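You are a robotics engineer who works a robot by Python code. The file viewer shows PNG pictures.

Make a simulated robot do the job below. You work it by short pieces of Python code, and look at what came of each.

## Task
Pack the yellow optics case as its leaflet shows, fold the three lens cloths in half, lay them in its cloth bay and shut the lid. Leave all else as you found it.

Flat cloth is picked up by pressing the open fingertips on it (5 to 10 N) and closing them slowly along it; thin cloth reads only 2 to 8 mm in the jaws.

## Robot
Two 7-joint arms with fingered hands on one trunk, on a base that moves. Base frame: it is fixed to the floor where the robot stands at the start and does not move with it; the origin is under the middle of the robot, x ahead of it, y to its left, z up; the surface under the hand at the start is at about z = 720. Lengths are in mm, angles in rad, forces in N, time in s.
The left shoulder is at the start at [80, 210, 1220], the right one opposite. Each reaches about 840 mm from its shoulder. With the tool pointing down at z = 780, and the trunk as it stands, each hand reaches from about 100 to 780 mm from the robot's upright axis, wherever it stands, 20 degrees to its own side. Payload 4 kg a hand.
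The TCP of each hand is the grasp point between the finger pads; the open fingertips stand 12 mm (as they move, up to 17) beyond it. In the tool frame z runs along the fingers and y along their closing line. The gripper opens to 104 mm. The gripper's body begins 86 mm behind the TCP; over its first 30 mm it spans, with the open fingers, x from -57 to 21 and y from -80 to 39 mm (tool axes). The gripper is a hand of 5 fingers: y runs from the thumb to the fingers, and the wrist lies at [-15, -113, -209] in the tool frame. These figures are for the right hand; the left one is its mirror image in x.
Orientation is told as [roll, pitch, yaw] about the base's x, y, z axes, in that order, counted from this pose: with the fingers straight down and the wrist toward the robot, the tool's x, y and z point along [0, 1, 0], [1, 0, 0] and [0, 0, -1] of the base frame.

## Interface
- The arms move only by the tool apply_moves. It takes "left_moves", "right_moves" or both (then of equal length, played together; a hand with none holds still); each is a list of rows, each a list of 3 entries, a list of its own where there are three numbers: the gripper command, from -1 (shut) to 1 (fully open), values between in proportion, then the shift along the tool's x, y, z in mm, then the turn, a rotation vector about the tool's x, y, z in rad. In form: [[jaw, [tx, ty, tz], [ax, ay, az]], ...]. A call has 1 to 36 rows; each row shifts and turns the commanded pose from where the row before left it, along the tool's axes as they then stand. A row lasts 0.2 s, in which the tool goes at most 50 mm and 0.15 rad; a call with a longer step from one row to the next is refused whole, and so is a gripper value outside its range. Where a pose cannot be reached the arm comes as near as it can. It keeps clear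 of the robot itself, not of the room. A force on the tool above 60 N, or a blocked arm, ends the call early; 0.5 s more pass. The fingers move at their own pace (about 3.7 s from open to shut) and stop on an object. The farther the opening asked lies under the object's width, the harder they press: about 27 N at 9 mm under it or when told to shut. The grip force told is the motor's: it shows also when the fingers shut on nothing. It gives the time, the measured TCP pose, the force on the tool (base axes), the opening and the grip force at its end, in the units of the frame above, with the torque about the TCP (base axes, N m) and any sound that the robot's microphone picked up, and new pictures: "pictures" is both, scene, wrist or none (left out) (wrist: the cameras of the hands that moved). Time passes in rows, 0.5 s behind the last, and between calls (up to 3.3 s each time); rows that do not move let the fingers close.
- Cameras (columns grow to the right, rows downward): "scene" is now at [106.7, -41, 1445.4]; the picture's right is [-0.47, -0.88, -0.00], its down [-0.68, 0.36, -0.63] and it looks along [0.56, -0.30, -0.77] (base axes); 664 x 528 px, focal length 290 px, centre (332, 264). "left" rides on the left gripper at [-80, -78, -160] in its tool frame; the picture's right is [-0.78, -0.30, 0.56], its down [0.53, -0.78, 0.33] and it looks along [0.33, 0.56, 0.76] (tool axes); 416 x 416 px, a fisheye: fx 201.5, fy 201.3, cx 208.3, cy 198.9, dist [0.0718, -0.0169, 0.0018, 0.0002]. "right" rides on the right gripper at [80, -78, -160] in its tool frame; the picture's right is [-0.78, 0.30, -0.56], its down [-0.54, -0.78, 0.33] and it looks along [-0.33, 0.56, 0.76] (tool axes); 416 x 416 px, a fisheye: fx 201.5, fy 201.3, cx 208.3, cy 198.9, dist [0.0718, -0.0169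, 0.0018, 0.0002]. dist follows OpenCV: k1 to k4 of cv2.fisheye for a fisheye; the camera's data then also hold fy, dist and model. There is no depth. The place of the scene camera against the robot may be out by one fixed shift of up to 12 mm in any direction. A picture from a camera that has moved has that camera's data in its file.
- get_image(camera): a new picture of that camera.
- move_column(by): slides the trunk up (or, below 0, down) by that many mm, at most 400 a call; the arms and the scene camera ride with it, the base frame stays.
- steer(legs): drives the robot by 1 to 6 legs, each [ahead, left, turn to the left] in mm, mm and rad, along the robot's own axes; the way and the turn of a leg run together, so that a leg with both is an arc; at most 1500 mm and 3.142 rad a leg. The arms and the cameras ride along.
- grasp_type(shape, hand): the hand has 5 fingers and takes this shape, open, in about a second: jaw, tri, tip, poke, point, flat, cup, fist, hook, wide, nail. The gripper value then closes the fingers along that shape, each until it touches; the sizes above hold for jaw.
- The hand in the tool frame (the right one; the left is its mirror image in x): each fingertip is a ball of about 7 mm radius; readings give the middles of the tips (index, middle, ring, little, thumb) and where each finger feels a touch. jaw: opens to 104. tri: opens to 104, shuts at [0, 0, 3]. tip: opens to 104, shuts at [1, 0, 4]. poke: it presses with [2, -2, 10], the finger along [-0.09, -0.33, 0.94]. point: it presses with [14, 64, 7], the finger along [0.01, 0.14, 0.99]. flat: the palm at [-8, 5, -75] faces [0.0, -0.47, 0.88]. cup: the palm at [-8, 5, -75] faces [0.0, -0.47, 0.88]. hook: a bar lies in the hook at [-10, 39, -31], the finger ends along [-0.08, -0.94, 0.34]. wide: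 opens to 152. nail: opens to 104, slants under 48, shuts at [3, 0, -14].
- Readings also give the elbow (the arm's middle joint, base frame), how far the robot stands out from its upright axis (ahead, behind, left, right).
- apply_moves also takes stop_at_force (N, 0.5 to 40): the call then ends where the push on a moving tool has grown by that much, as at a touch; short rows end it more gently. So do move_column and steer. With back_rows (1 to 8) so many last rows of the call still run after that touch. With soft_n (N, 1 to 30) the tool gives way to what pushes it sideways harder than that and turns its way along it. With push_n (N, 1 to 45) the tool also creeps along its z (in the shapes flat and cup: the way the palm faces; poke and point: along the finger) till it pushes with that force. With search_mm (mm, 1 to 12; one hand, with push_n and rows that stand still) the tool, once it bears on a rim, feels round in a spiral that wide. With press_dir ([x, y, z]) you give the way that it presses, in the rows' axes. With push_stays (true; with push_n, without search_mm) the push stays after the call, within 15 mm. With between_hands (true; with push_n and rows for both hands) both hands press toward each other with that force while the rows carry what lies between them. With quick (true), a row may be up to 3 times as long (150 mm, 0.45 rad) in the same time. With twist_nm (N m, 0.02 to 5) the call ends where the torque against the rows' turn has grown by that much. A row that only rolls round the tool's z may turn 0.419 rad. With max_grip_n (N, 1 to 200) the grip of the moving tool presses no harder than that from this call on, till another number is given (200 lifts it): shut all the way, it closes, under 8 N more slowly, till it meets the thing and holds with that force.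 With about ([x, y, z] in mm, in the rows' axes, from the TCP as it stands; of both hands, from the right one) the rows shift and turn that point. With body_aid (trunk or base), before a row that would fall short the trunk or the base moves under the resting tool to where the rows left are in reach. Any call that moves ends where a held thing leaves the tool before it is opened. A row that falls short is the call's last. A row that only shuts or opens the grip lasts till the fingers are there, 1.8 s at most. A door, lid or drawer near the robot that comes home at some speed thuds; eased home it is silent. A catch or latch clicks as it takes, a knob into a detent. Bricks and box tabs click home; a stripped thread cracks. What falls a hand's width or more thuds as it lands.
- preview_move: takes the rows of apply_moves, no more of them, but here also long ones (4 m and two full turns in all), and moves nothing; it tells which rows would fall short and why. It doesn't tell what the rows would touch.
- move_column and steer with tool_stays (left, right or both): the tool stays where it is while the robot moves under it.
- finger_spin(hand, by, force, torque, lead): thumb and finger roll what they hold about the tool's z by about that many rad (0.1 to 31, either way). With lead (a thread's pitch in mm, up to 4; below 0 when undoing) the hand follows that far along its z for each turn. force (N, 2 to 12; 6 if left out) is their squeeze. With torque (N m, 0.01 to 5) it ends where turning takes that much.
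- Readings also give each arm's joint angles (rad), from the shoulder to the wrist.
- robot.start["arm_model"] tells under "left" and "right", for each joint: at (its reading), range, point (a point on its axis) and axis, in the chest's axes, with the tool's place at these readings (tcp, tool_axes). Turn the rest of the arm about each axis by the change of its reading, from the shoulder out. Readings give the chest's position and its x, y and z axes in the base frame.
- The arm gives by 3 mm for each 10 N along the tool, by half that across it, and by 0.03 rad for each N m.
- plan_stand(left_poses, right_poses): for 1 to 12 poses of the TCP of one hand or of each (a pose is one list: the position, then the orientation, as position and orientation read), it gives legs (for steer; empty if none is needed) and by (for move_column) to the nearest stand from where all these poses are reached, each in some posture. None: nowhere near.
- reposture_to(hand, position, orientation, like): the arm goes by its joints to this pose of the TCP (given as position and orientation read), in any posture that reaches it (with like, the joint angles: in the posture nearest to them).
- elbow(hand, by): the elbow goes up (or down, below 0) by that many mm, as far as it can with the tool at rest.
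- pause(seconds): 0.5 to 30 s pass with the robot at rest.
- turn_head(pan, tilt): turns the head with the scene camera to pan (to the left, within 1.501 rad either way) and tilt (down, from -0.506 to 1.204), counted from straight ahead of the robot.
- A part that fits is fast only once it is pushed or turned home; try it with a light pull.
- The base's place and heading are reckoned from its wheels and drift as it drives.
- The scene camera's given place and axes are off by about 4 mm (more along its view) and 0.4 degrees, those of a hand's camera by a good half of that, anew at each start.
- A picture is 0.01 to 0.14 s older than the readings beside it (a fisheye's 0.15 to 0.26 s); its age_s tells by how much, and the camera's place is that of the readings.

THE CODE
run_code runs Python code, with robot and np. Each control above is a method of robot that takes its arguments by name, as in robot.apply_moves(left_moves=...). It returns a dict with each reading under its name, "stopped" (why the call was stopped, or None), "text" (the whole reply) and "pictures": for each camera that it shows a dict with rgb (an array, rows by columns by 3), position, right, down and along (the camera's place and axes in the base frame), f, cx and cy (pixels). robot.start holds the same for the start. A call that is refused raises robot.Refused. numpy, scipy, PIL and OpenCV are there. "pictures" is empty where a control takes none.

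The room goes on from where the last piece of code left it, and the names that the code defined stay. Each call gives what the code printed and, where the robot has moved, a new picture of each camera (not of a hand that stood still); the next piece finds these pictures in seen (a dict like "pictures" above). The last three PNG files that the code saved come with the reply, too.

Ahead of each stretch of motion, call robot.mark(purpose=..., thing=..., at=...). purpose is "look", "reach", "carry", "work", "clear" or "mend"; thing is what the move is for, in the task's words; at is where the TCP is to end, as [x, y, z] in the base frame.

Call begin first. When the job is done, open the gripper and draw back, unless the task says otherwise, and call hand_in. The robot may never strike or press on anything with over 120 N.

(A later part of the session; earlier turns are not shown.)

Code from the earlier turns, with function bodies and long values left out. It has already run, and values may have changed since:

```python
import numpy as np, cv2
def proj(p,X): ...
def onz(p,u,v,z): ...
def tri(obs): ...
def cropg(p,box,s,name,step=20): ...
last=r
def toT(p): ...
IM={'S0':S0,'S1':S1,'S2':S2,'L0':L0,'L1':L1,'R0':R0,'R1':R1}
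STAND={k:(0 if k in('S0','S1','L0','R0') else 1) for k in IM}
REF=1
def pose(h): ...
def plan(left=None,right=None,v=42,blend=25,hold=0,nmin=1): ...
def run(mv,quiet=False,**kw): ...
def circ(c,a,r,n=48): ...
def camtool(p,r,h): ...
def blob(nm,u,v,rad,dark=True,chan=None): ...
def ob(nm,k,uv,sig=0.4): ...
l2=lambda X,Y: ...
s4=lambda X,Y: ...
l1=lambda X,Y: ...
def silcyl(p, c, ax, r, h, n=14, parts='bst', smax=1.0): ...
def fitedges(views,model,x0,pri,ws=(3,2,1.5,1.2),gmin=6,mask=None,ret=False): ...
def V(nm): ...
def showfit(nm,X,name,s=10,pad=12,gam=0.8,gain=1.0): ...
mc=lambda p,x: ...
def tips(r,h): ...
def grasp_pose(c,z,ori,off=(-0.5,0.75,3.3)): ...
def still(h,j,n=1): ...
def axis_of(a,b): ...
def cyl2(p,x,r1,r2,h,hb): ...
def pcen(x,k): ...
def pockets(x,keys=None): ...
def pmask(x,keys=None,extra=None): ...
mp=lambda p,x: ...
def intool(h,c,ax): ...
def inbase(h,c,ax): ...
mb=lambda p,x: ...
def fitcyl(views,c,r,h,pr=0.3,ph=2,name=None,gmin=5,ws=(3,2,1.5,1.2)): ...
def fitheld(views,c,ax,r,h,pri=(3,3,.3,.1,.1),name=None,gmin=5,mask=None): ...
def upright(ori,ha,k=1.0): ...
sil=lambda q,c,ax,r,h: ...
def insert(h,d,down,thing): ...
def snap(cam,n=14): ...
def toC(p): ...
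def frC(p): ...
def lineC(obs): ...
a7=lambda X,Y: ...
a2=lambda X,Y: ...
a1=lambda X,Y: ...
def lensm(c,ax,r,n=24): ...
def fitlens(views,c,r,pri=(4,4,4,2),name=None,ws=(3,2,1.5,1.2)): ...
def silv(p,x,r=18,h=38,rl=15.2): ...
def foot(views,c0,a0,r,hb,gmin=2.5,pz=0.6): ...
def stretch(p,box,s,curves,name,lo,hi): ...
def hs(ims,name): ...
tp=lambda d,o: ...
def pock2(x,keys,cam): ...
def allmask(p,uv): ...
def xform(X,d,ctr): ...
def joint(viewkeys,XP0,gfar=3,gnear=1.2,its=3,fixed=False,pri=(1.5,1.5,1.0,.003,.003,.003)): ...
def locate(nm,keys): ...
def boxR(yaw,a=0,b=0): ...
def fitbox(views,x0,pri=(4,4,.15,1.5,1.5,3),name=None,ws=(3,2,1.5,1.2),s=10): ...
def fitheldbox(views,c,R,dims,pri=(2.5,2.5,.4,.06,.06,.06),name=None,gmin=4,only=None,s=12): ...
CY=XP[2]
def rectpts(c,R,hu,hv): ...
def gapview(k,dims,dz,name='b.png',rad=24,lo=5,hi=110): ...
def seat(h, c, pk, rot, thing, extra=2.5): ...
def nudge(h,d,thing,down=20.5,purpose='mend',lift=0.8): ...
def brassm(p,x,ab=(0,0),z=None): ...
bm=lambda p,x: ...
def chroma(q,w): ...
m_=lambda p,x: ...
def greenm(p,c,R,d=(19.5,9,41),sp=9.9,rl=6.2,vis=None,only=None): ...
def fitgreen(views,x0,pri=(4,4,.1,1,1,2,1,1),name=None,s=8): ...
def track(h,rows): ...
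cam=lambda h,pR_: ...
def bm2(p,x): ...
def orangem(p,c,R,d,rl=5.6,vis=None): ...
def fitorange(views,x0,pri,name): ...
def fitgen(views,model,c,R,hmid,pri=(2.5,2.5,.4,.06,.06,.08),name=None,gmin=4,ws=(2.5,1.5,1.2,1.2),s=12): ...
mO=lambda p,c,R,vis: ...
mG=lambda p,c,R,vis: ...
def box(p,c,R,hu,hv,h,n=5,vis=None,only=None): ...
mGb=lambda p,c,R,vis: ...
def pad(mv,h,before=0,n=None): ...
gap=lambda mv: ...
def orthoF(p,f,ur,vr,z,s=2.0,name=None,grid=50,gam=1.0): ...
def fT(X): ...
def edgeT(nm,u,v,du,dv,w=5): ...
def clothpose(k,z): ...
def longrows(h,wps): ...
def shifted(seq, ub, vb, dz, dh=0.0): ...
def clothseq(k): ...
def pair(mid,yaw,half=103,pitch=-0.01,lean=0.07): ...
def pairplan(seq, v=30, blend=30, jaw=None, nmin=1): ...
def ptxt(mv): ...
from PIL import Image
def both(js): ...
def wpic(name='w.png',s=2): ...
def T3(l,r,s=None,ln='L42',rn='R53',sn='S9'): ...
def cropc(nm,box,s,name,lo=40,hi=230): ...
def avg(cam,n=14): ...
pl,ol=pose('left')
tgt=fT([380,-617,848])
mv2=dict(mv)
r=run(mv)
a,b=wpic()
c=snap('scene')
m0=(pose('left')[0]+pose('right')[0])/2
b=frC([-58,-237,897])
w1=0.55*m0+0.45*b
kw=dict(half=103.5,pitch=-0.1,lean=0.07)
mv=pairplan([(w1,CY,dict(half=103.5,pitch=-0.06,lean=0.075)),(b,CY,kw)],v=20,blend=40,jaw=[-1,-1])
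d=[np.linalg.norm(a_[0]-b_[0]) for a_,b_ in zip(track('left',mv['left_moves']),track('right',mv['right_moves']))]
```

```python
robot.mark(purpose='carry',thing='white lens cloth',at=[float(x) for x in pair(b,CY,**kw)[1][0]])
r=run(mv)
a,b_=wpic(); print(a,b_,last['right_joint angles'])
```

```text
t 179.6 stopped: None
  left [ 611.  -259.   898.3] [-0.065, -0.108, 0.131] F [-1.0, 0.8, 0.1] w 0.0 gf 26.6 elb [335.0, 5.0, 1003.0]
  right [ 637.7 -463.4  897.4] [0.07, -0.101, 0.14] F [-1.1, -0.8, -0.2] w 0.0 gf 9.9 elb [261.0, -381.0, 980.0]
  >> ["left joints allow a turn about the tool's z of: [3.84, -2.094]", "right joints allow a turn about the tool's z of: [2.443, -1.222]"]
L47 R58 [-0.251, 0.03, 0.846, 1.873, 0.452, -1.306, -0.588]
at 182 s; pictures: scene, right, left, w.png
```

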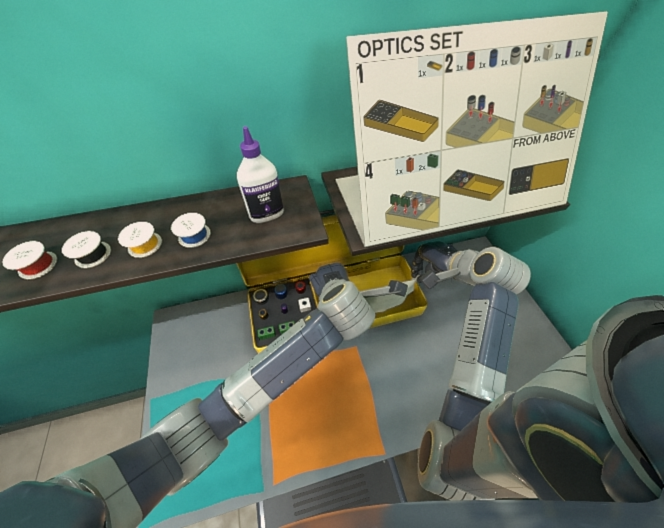

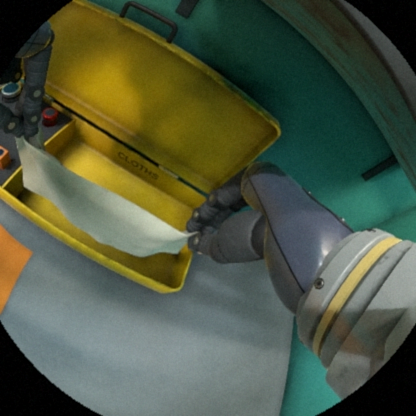

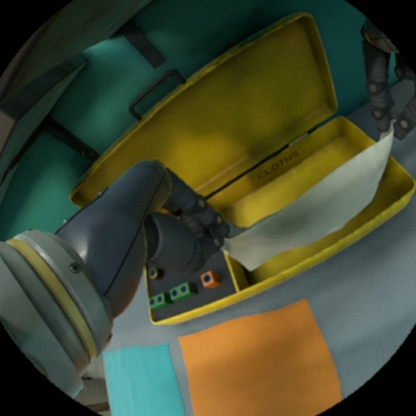

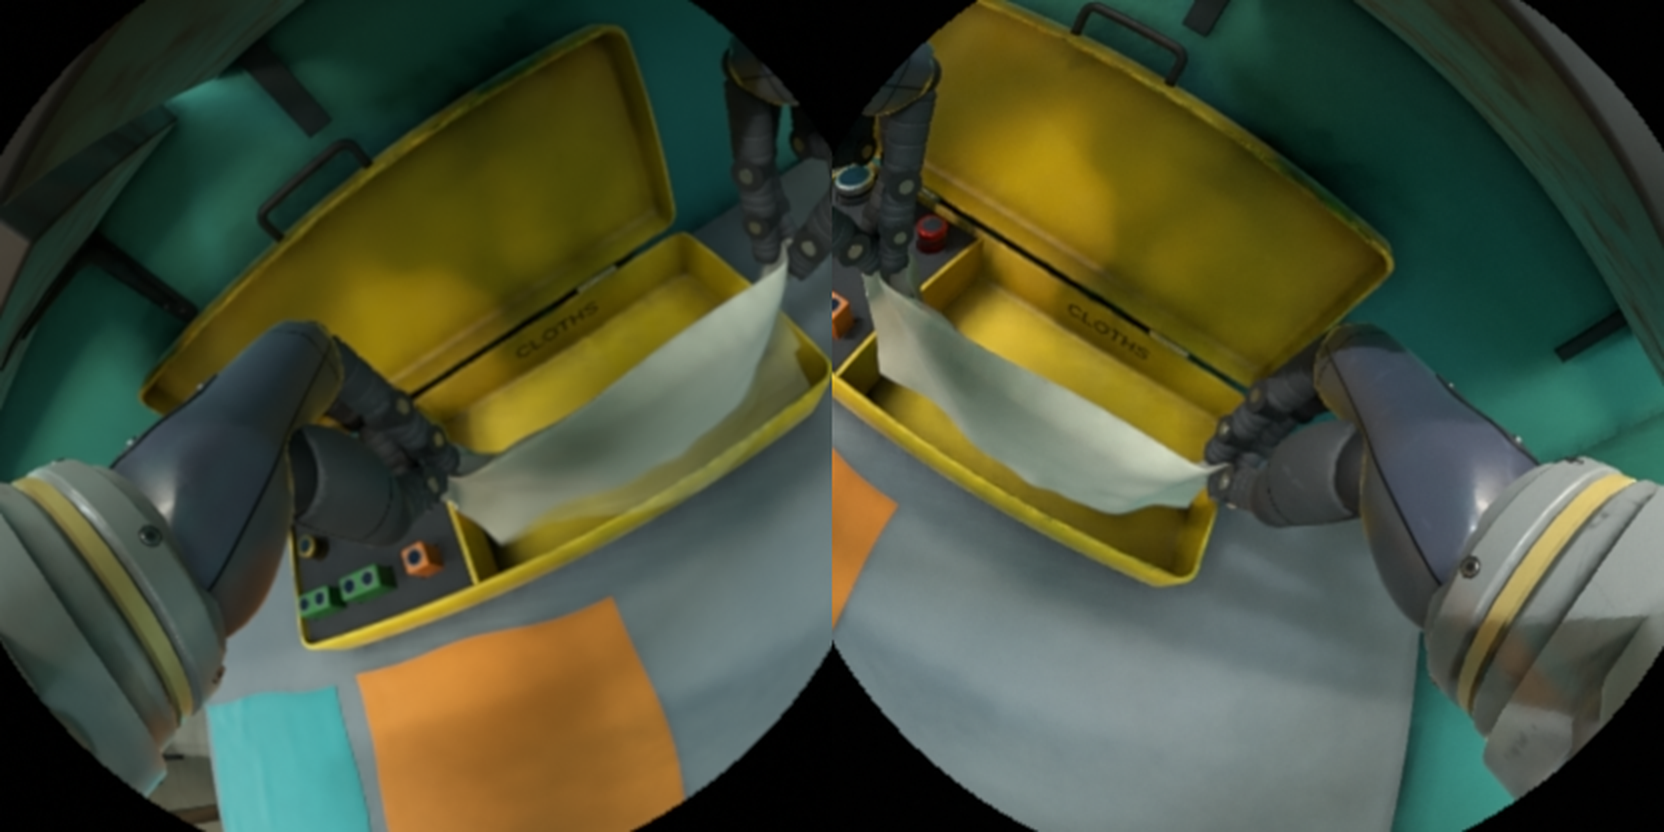

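```python
a,b_=wpic(); print(a,b_)
cropg(IM[a],(200,110,416,300),5,'a.png');cropg(IM[b_],(0,110,216,300),5,'b.png')
print(toC(V(a)['position']),toC(V(b_)['position']))
```

```text
L48 R59
[-152.67 -201.57 1051.49] [-153.93 -274.19 1055.09]
at 182 s; pictures: w.png, a.png, b.png
```

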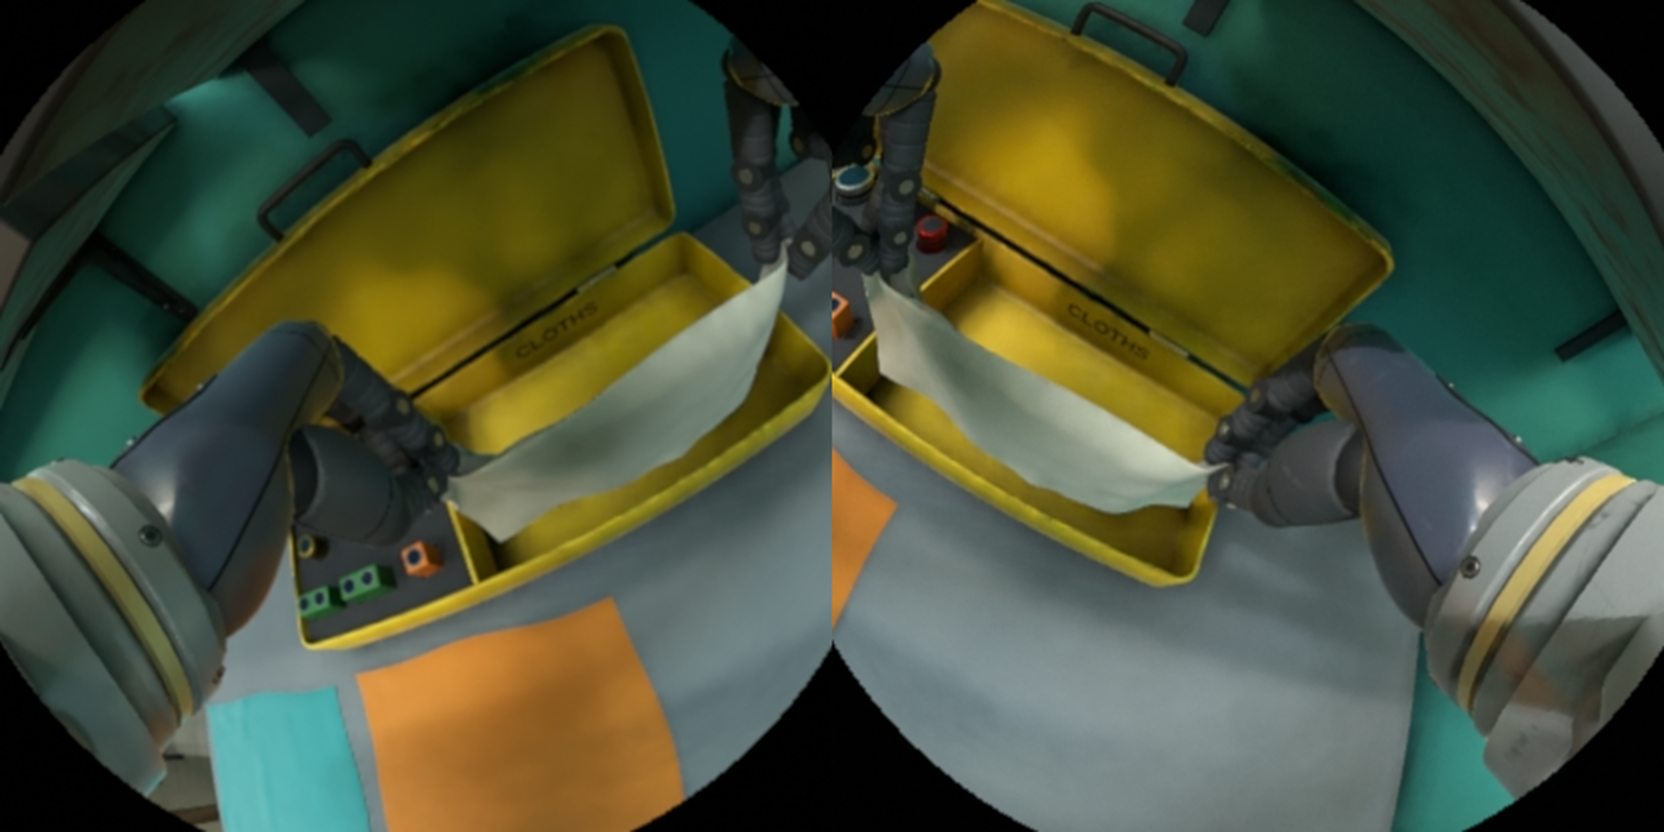

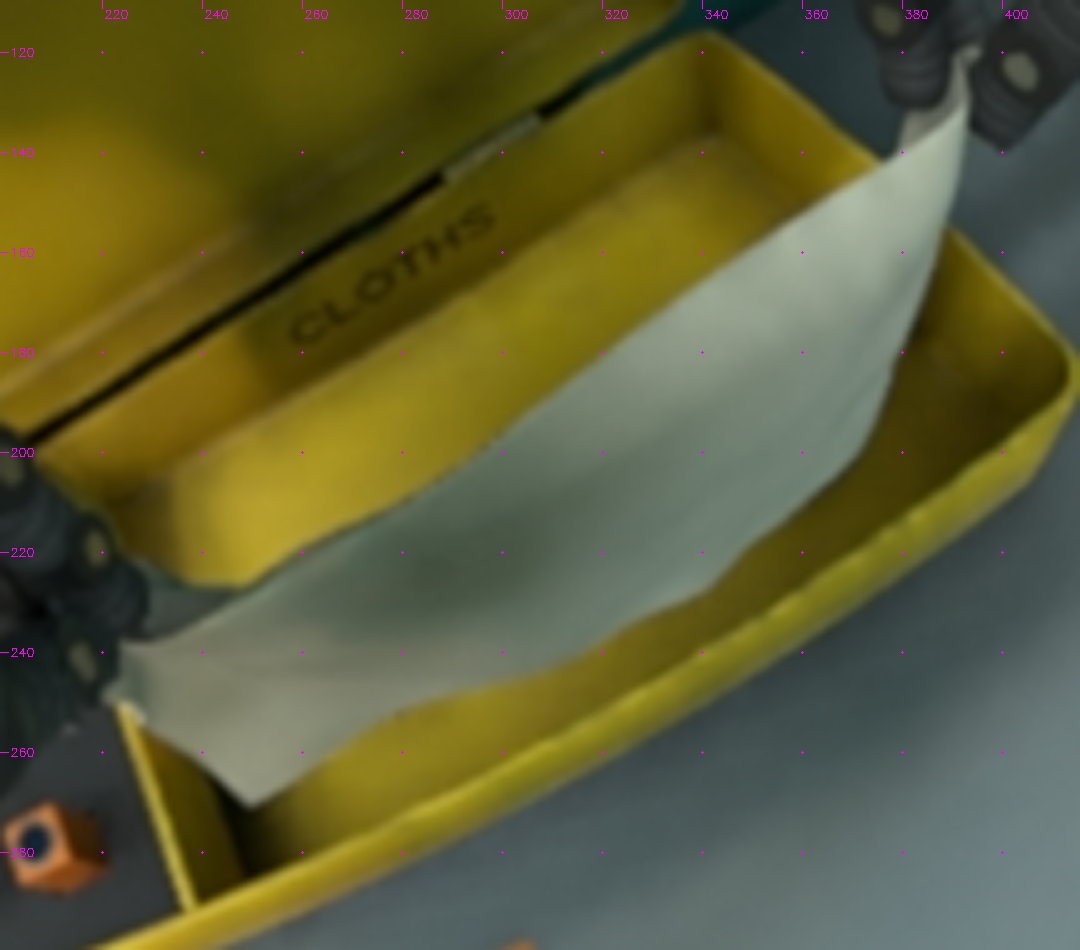

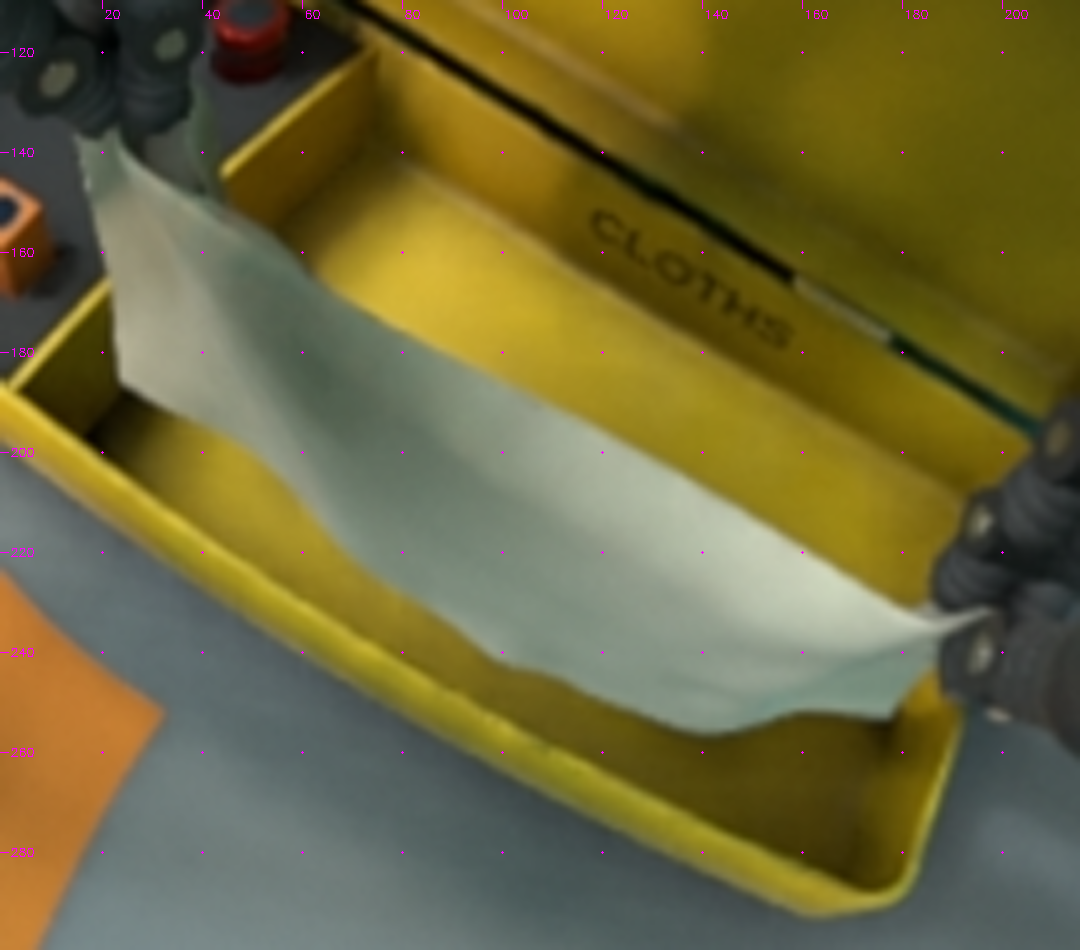

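```python
L,R=V('L48'),V('R59')
for nm,l,r_ in [('A',(249.5,270.5),(24,186)),('N',(378.5,181),(178,253)),('b1',(371,201),(141,256)),('b2',(341,227),(100,242)),('b3',(277,253),(49,199))]:
    X,e=tri([(L,*l),(R,*r_)]); print(nm,toC(X).round(1),e)
for z in (760,780,800): print(z,toC(onz(R,178,253,z)).round(1),proj(L,onz(R,178,253,z)).round(1))
print(toC(pose('left')[0]),toC(pose('right')[0]))
# lid handle
for nm,l,r_ in [('hL top',(132,107),(128,4)),('hR top',(175,73),(174,25)),('hR base',(183,81),(169,41)),('hL base',(139,118),(123,17))]:
    X,e=tri([(L,*l),(R,*r_)]); print(nm,toC(X).round(1),e)
```

```text
A [ -65.9 -117.4  773.5] [array([0.3, 0.5]), array([ 0.3, -0.5])]
N [ -12.  -385.2  699.7] [array([-1.6, -4.8]), array([-3.1,  3.5])]
b1 [ -65.4 -314.6  772.9] [array([-0.3, -0.5]), array([-0.3,  0.5])]
b2 [ -77.4 -255.8  784.4] [array([0.2, 0.4]), array([ 0.2, -0.4])]
b3 [ -64.8 -165.9  785.9] [array([0.2, 0.3]), array([ 0.2, -0.3])]
760 [ -28.2 -369.3  760. ] [380.7 167.5]
780 [ -36.7 -362.9  780. ] [383.1 165.7]
800 [ -45.2 -356.4  800. ] [385.9 163.7]
[ -56.88 -133.6   898.3 ] [ -58.15 -339.73  897.4 ]
hL top [ 113.8 -115.5  986.7] [array([0.4, 0.4]), array([ 0.3, -0.6])]
hR top [ 112.4 -186.9  987.4] [array([-1.1, -1.5]), array([-1.1,  1.5])]
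hR base [ 124.8 -187.6  965.2] [array([0.5, 0.5]), array([ 0.4, -0.6])]
hL base [ 134.9 -103.5  961.3] [array([0.8, 0.7]), array([ 0.5, -1. ])]
at 182 s; pictures: none, as the robot has not moved
```

```python
def K(p): return dict(half=103.5,pitch=p,lean=0.06)
seq=[(frC([-60,-237,872]),CY,K(-0.1)),(frC([-90,-237,855]),CY,K(-0.1)),(frC([-55,-237,838]),CY,K(-0.1)),(frC([50,-237,752]),CY,K(-0.16))]
mv=pairplan(seq,v=13,blend=10,jaw=[-1]*4)
print(len(mv['left_moves']),gap(mv),ptxt(mv))
print([toC(a_[0]).round(0)[[0,2]].tolist() for a_ in track('left',mv['left_moves'])])
robot.mark(purpose='carry',thing='white lens cloth',at=[float(x) for x in pair(seq[-1][0],CY,**K(-0.16))[1][0]])
r=run(mv)
a,b_=wpic(); print(a,b_,last['right_joint angles'])
```

```text
21 66.47639568378962 every row is in reach
[[-57.0, 895.0], [-58.0, 886.0], [-61.0, 875.0], [-69.0, 867.0], [-80.0, 861.0], [-86.0, 855.0], [-78.0, 849.0], [-67.0, 844.0], [-56.0, 838.0], [-46.0, 831.0], [-36.0, 823.0], [-27.0, 815.0], [-17.0, 807.0], [-7.0, 799.0], [2.0, 791.0], [12.0, 783.0], [21.0, 775.0], [31.0, 767.0], [41.0, 760.0], [47.0, 754.0], [50.0, 752.0]]
t 187.0 stopped: None
  left [ 716.1 -245.5  751.9] [-0.065, -0.155, 0.141] F [-1.8, 0.7, 1.4] w 0.0 gf 27.2 elb [379.0, -19.0, 1028.0]
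  right [ 745.3 -450.4  751.8] [0.058, -0.161, 0.136] F [-0.4, -1.0, 1.5] w 0.0 gf 9.9 elb [342.0, -356.0, 991.0]
  >> ["left joints allow a turn about the tool's z of: [0.873, -0.524]", "right joints allow a turn about the tool's z of: [2.443, -1.396]"]
L49 R60 [-0.176, 0.309, 0.853, 1.126, 0.461, -0.784, -0.965]
at 187 s; pictures: scene, right, left, w.png
```

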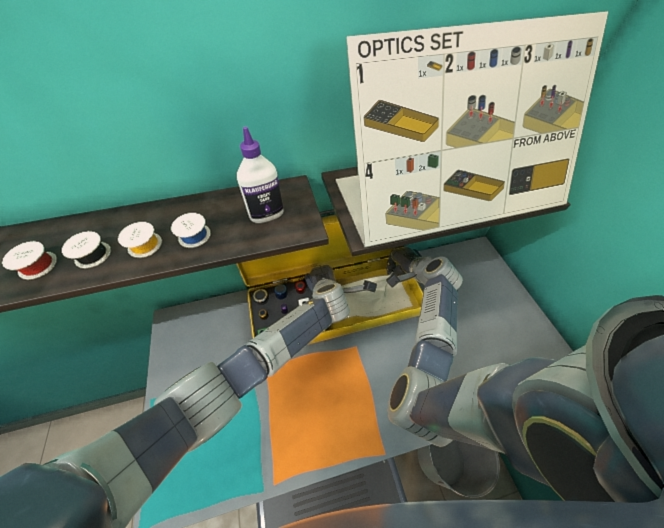

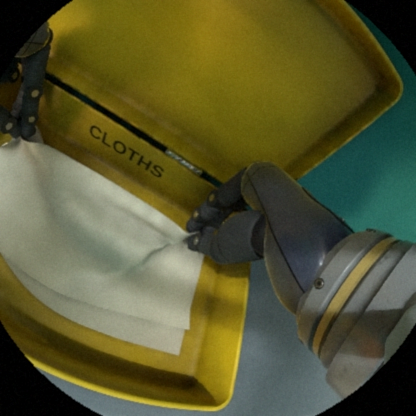

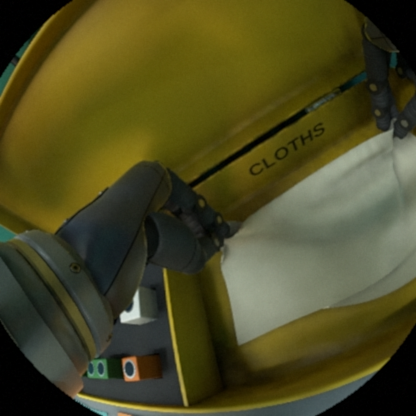

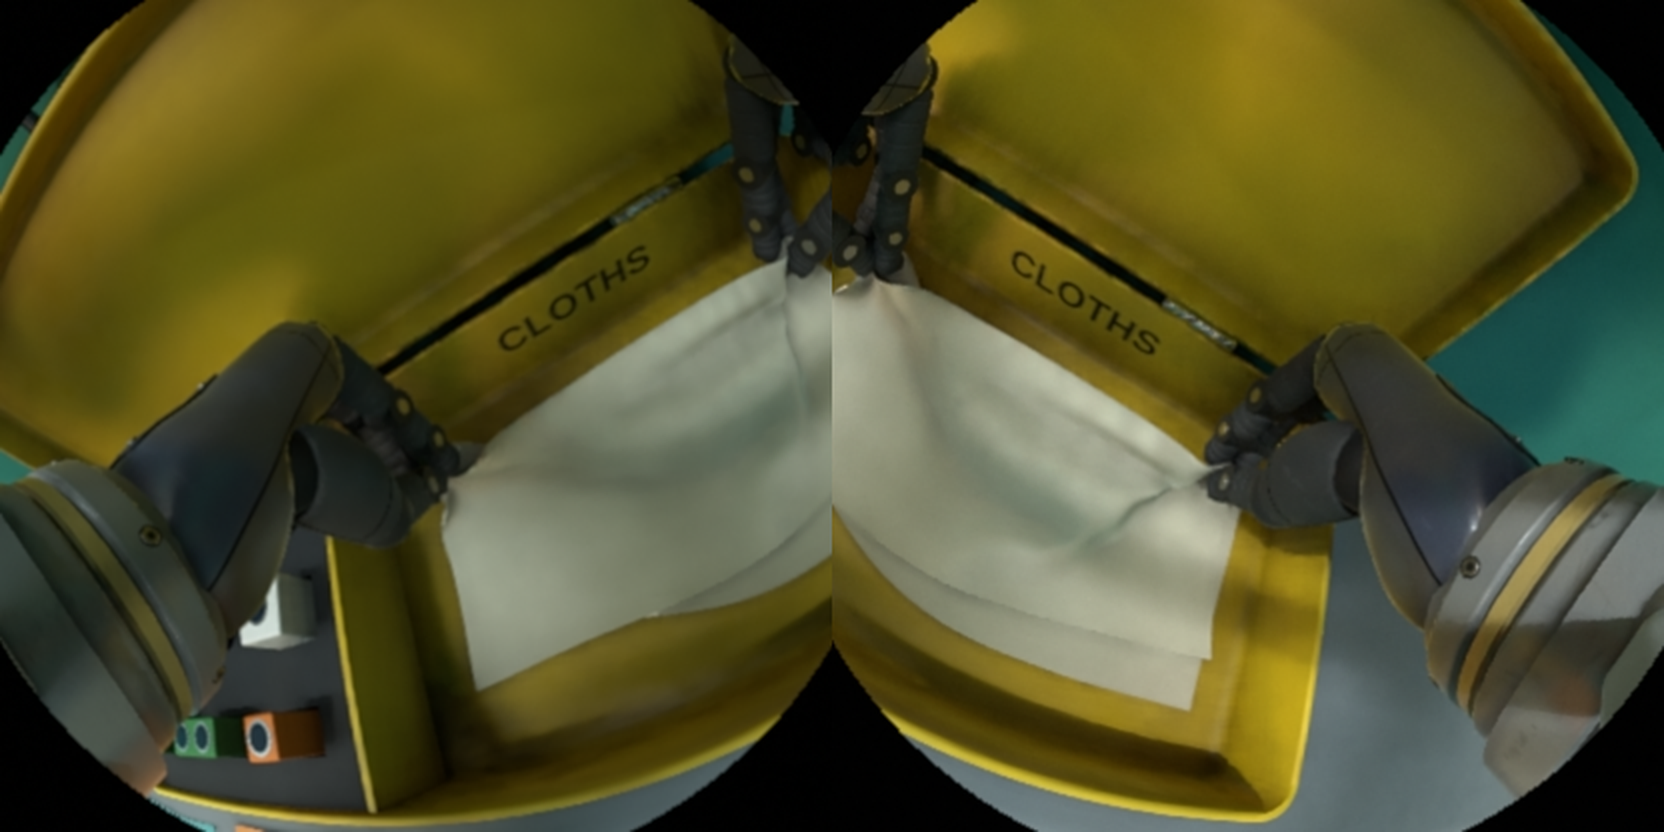

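```python
orthoF('L49',frC,(-100,100),(-400,-80),725,3.2,'a.png',grid=20,gam=0.8); orthoF('R60',frC,(-100,100),(-400,-80),725,3.2,'b.png',grid=20,gam=0.8)
```

```text
at 187 s; pictures: a.png, b.png
```

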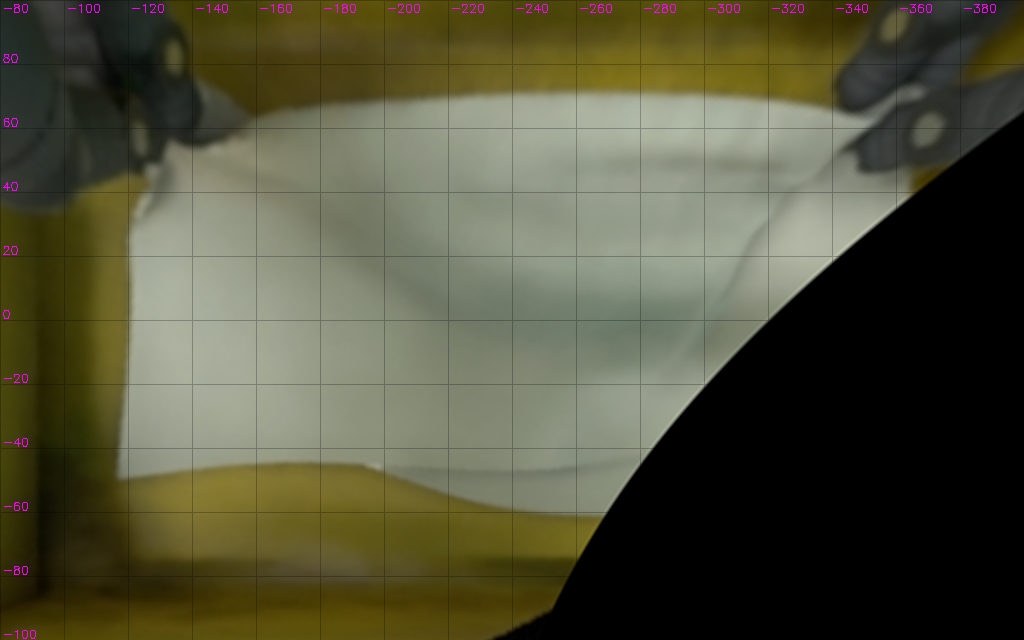

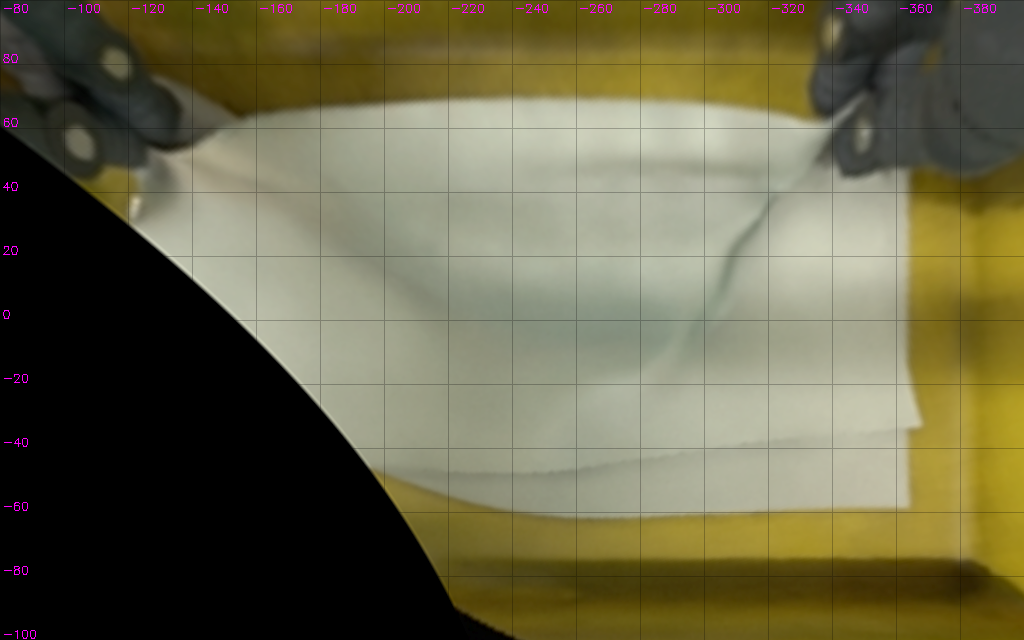

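```python
IM['Lx']=avg('left',60); IM['L50']=IM.pop('Lx'); STAND['L50']=REF
im=orthoF('L50',frC,(-80,90),(-300,-95),725,5,None,grid=0).astype(np.float32).mean(2)
hp=cv2.GaussianBlur(im,(0,0),3)-cv2.GaussianBlur(im,(0,0),25)
Image.fromarray(np.clip(128+hp*22,0,255).astype(np.uint8)).save('a.png')
cropc('L50',(190,200,350,360),6,'b.png',20,200)
```

```text
at 187 s; pictures: a.png, b.png
```

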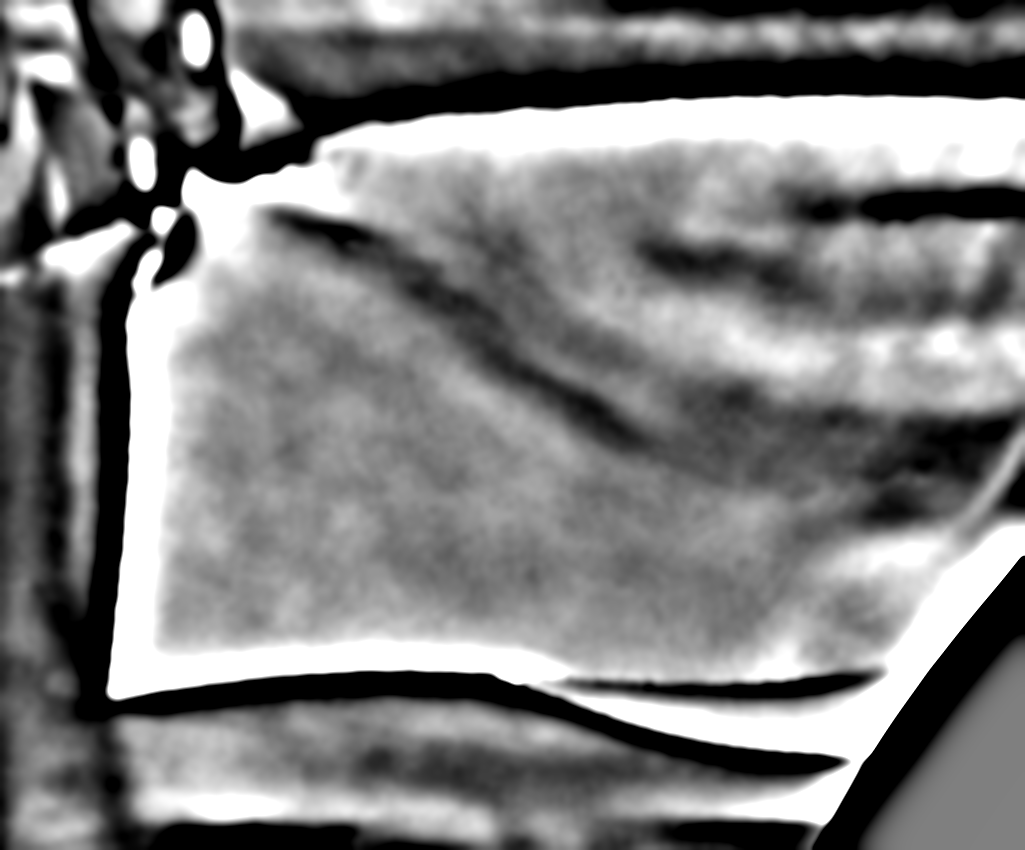

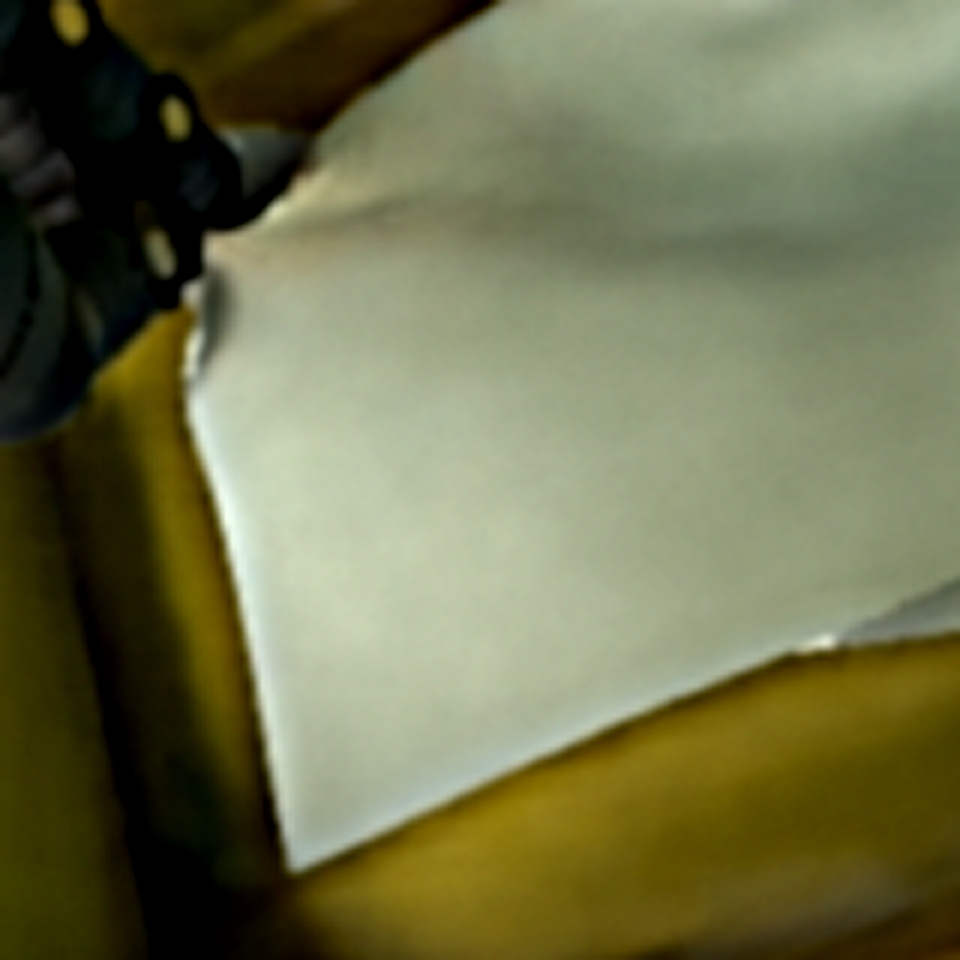

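```python
tgt=frC([56,-139,795]); ori=(-0.06,-0.2,CY)
mv=plan(left=[(tgt,ori,-1)],v=10)
mv2=dict(mv); mv2['right_moves']=[[-1,[0,0,0],[0,0,0]]]*len(mv['left_moves']); print(gap(mv2),len(mv['left_moves']),ptxt(mv))
robot.mark(purpose='work',thing='white lens cloth (straighten the layers)',at=[float(x) for x in tgt])
r=run(mv)
a,b_=wpic(); print(a,b_)
orthoF(a,frC,(-100,100),(-400,-80),725,3.2,'a.png',grid=20,gam=0.8); orthoF(b_,frC,(-100,100),(-400,-80),725,3.2,'b.png',grid=20,gam=0.8)
```

```text
66.04510711617516 7 every row is in reach
t 188.9 stopped: None
  left [ 723.6 -249.4  794.9] [-0.059, -0.199, 0.138] F [-0.6, 1.8, -0.1] w 0.0 gf 27.0 elb [378.0, -13.0, 1027.0]
  >> ["left joints allow a turn about the tool's z of: [1.92, -0.873]"]
L51 R61
at 189 s; pictures: scene, left, w.png, a.png, b.png
```

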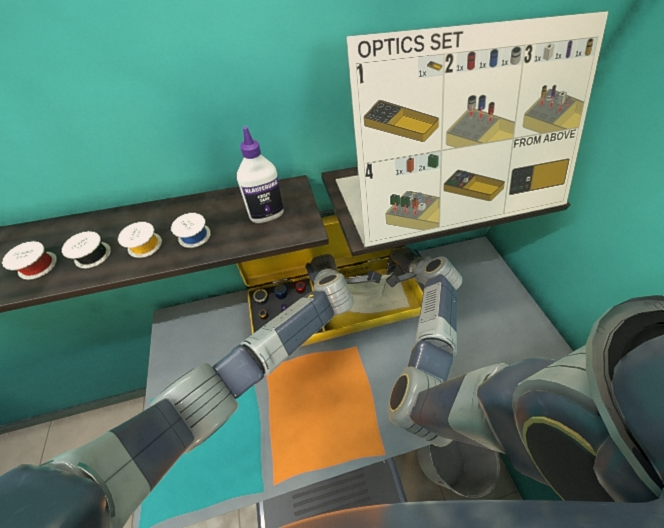

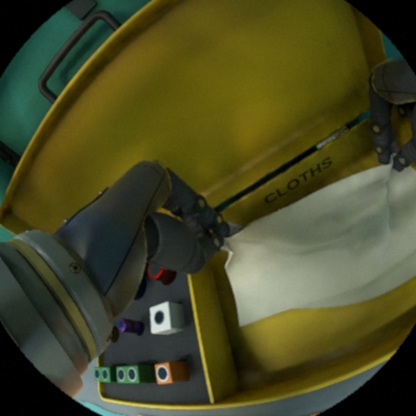

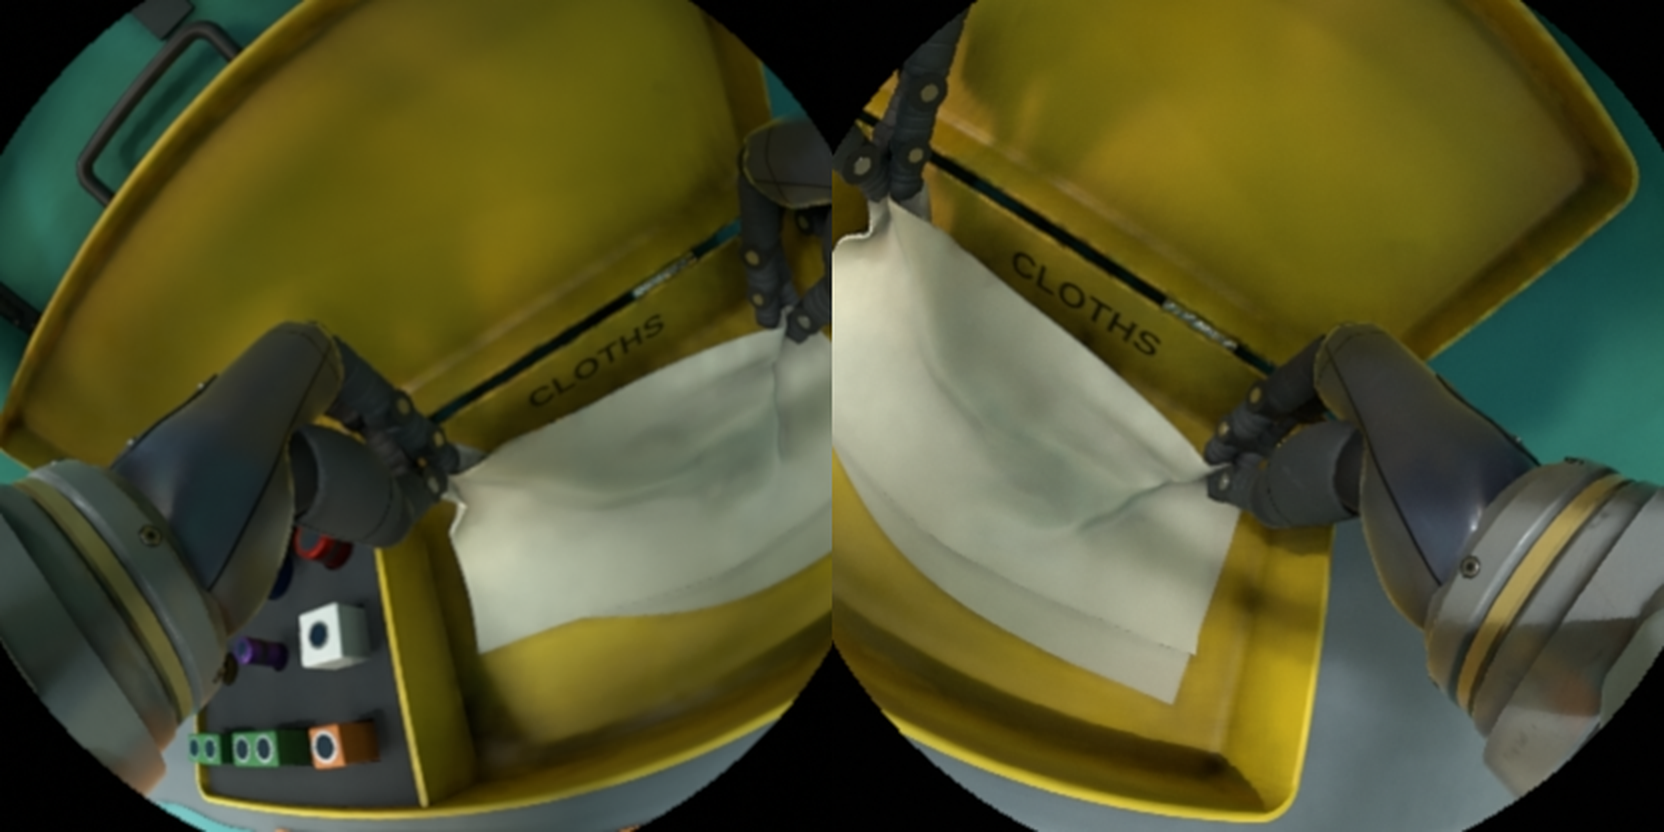

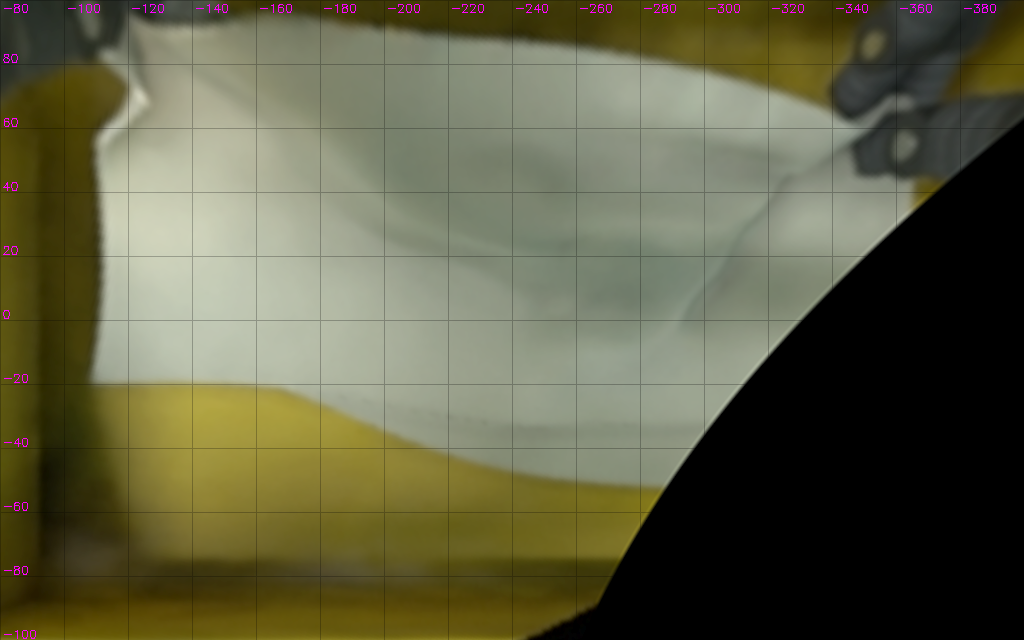

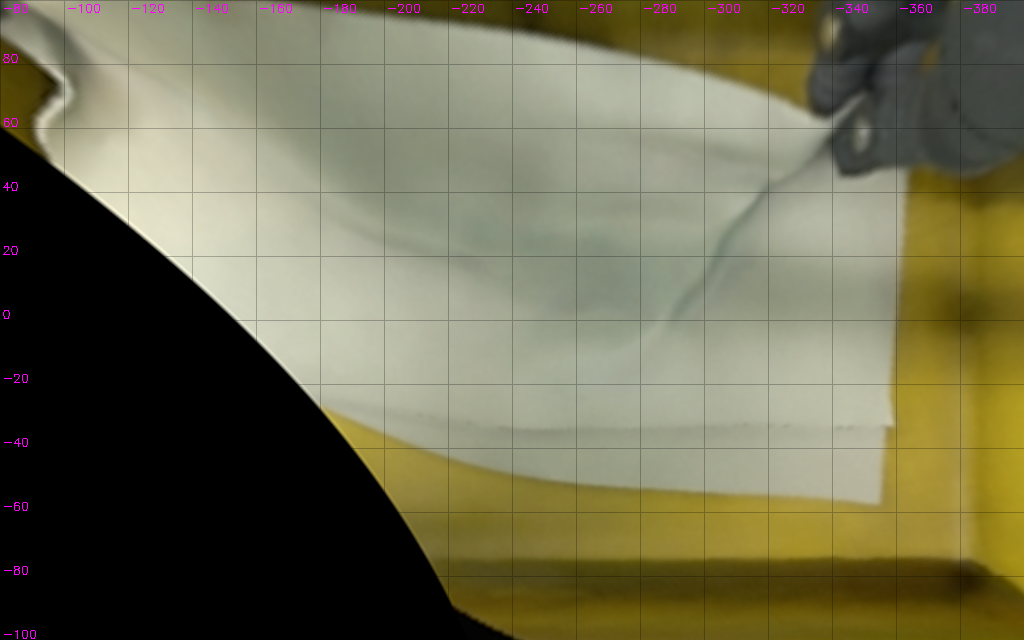

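```python
tgt=frC([59,-133,751]); ori=(-0.06,-0.24,CY)
mv=plan(left=[(tgt,ori,-1)],v=10)
mv2=dict(mv); mv2['right_moves']=[[-1,[0,0,0],[0,0,0]]]*len(mv['left_moves']); print(gap(mv2),len(mv['left_moves']),ptxt(mv))
robot.mark(purpose='carry',thing='white lens cloth',at=[float(x) for x in tgt])
r=run(mv)
a,b_=wpic(); print(a,b_)
orthoF(a,frC,(-100,100),(-400,-80),725,3.2,'a.png',grid=20,gam=0.8)
```

```text
65.2210143657265 7 every row is in reach
t 190.7 stopped: None
  left [ 725.7 -242.9  751. ] [-0.059, -0.243, 0.131] F [-0.3, 1.7, 2.5] w 0.0 gf 26.4 elb [378.0, -20.0, 1028.0]
  >> ["left joints allow a turn about the tool's z of: [0.873, -0.524]"]
L52 R62
at 191 s; pictures: scene, left, w.png, a.png
```

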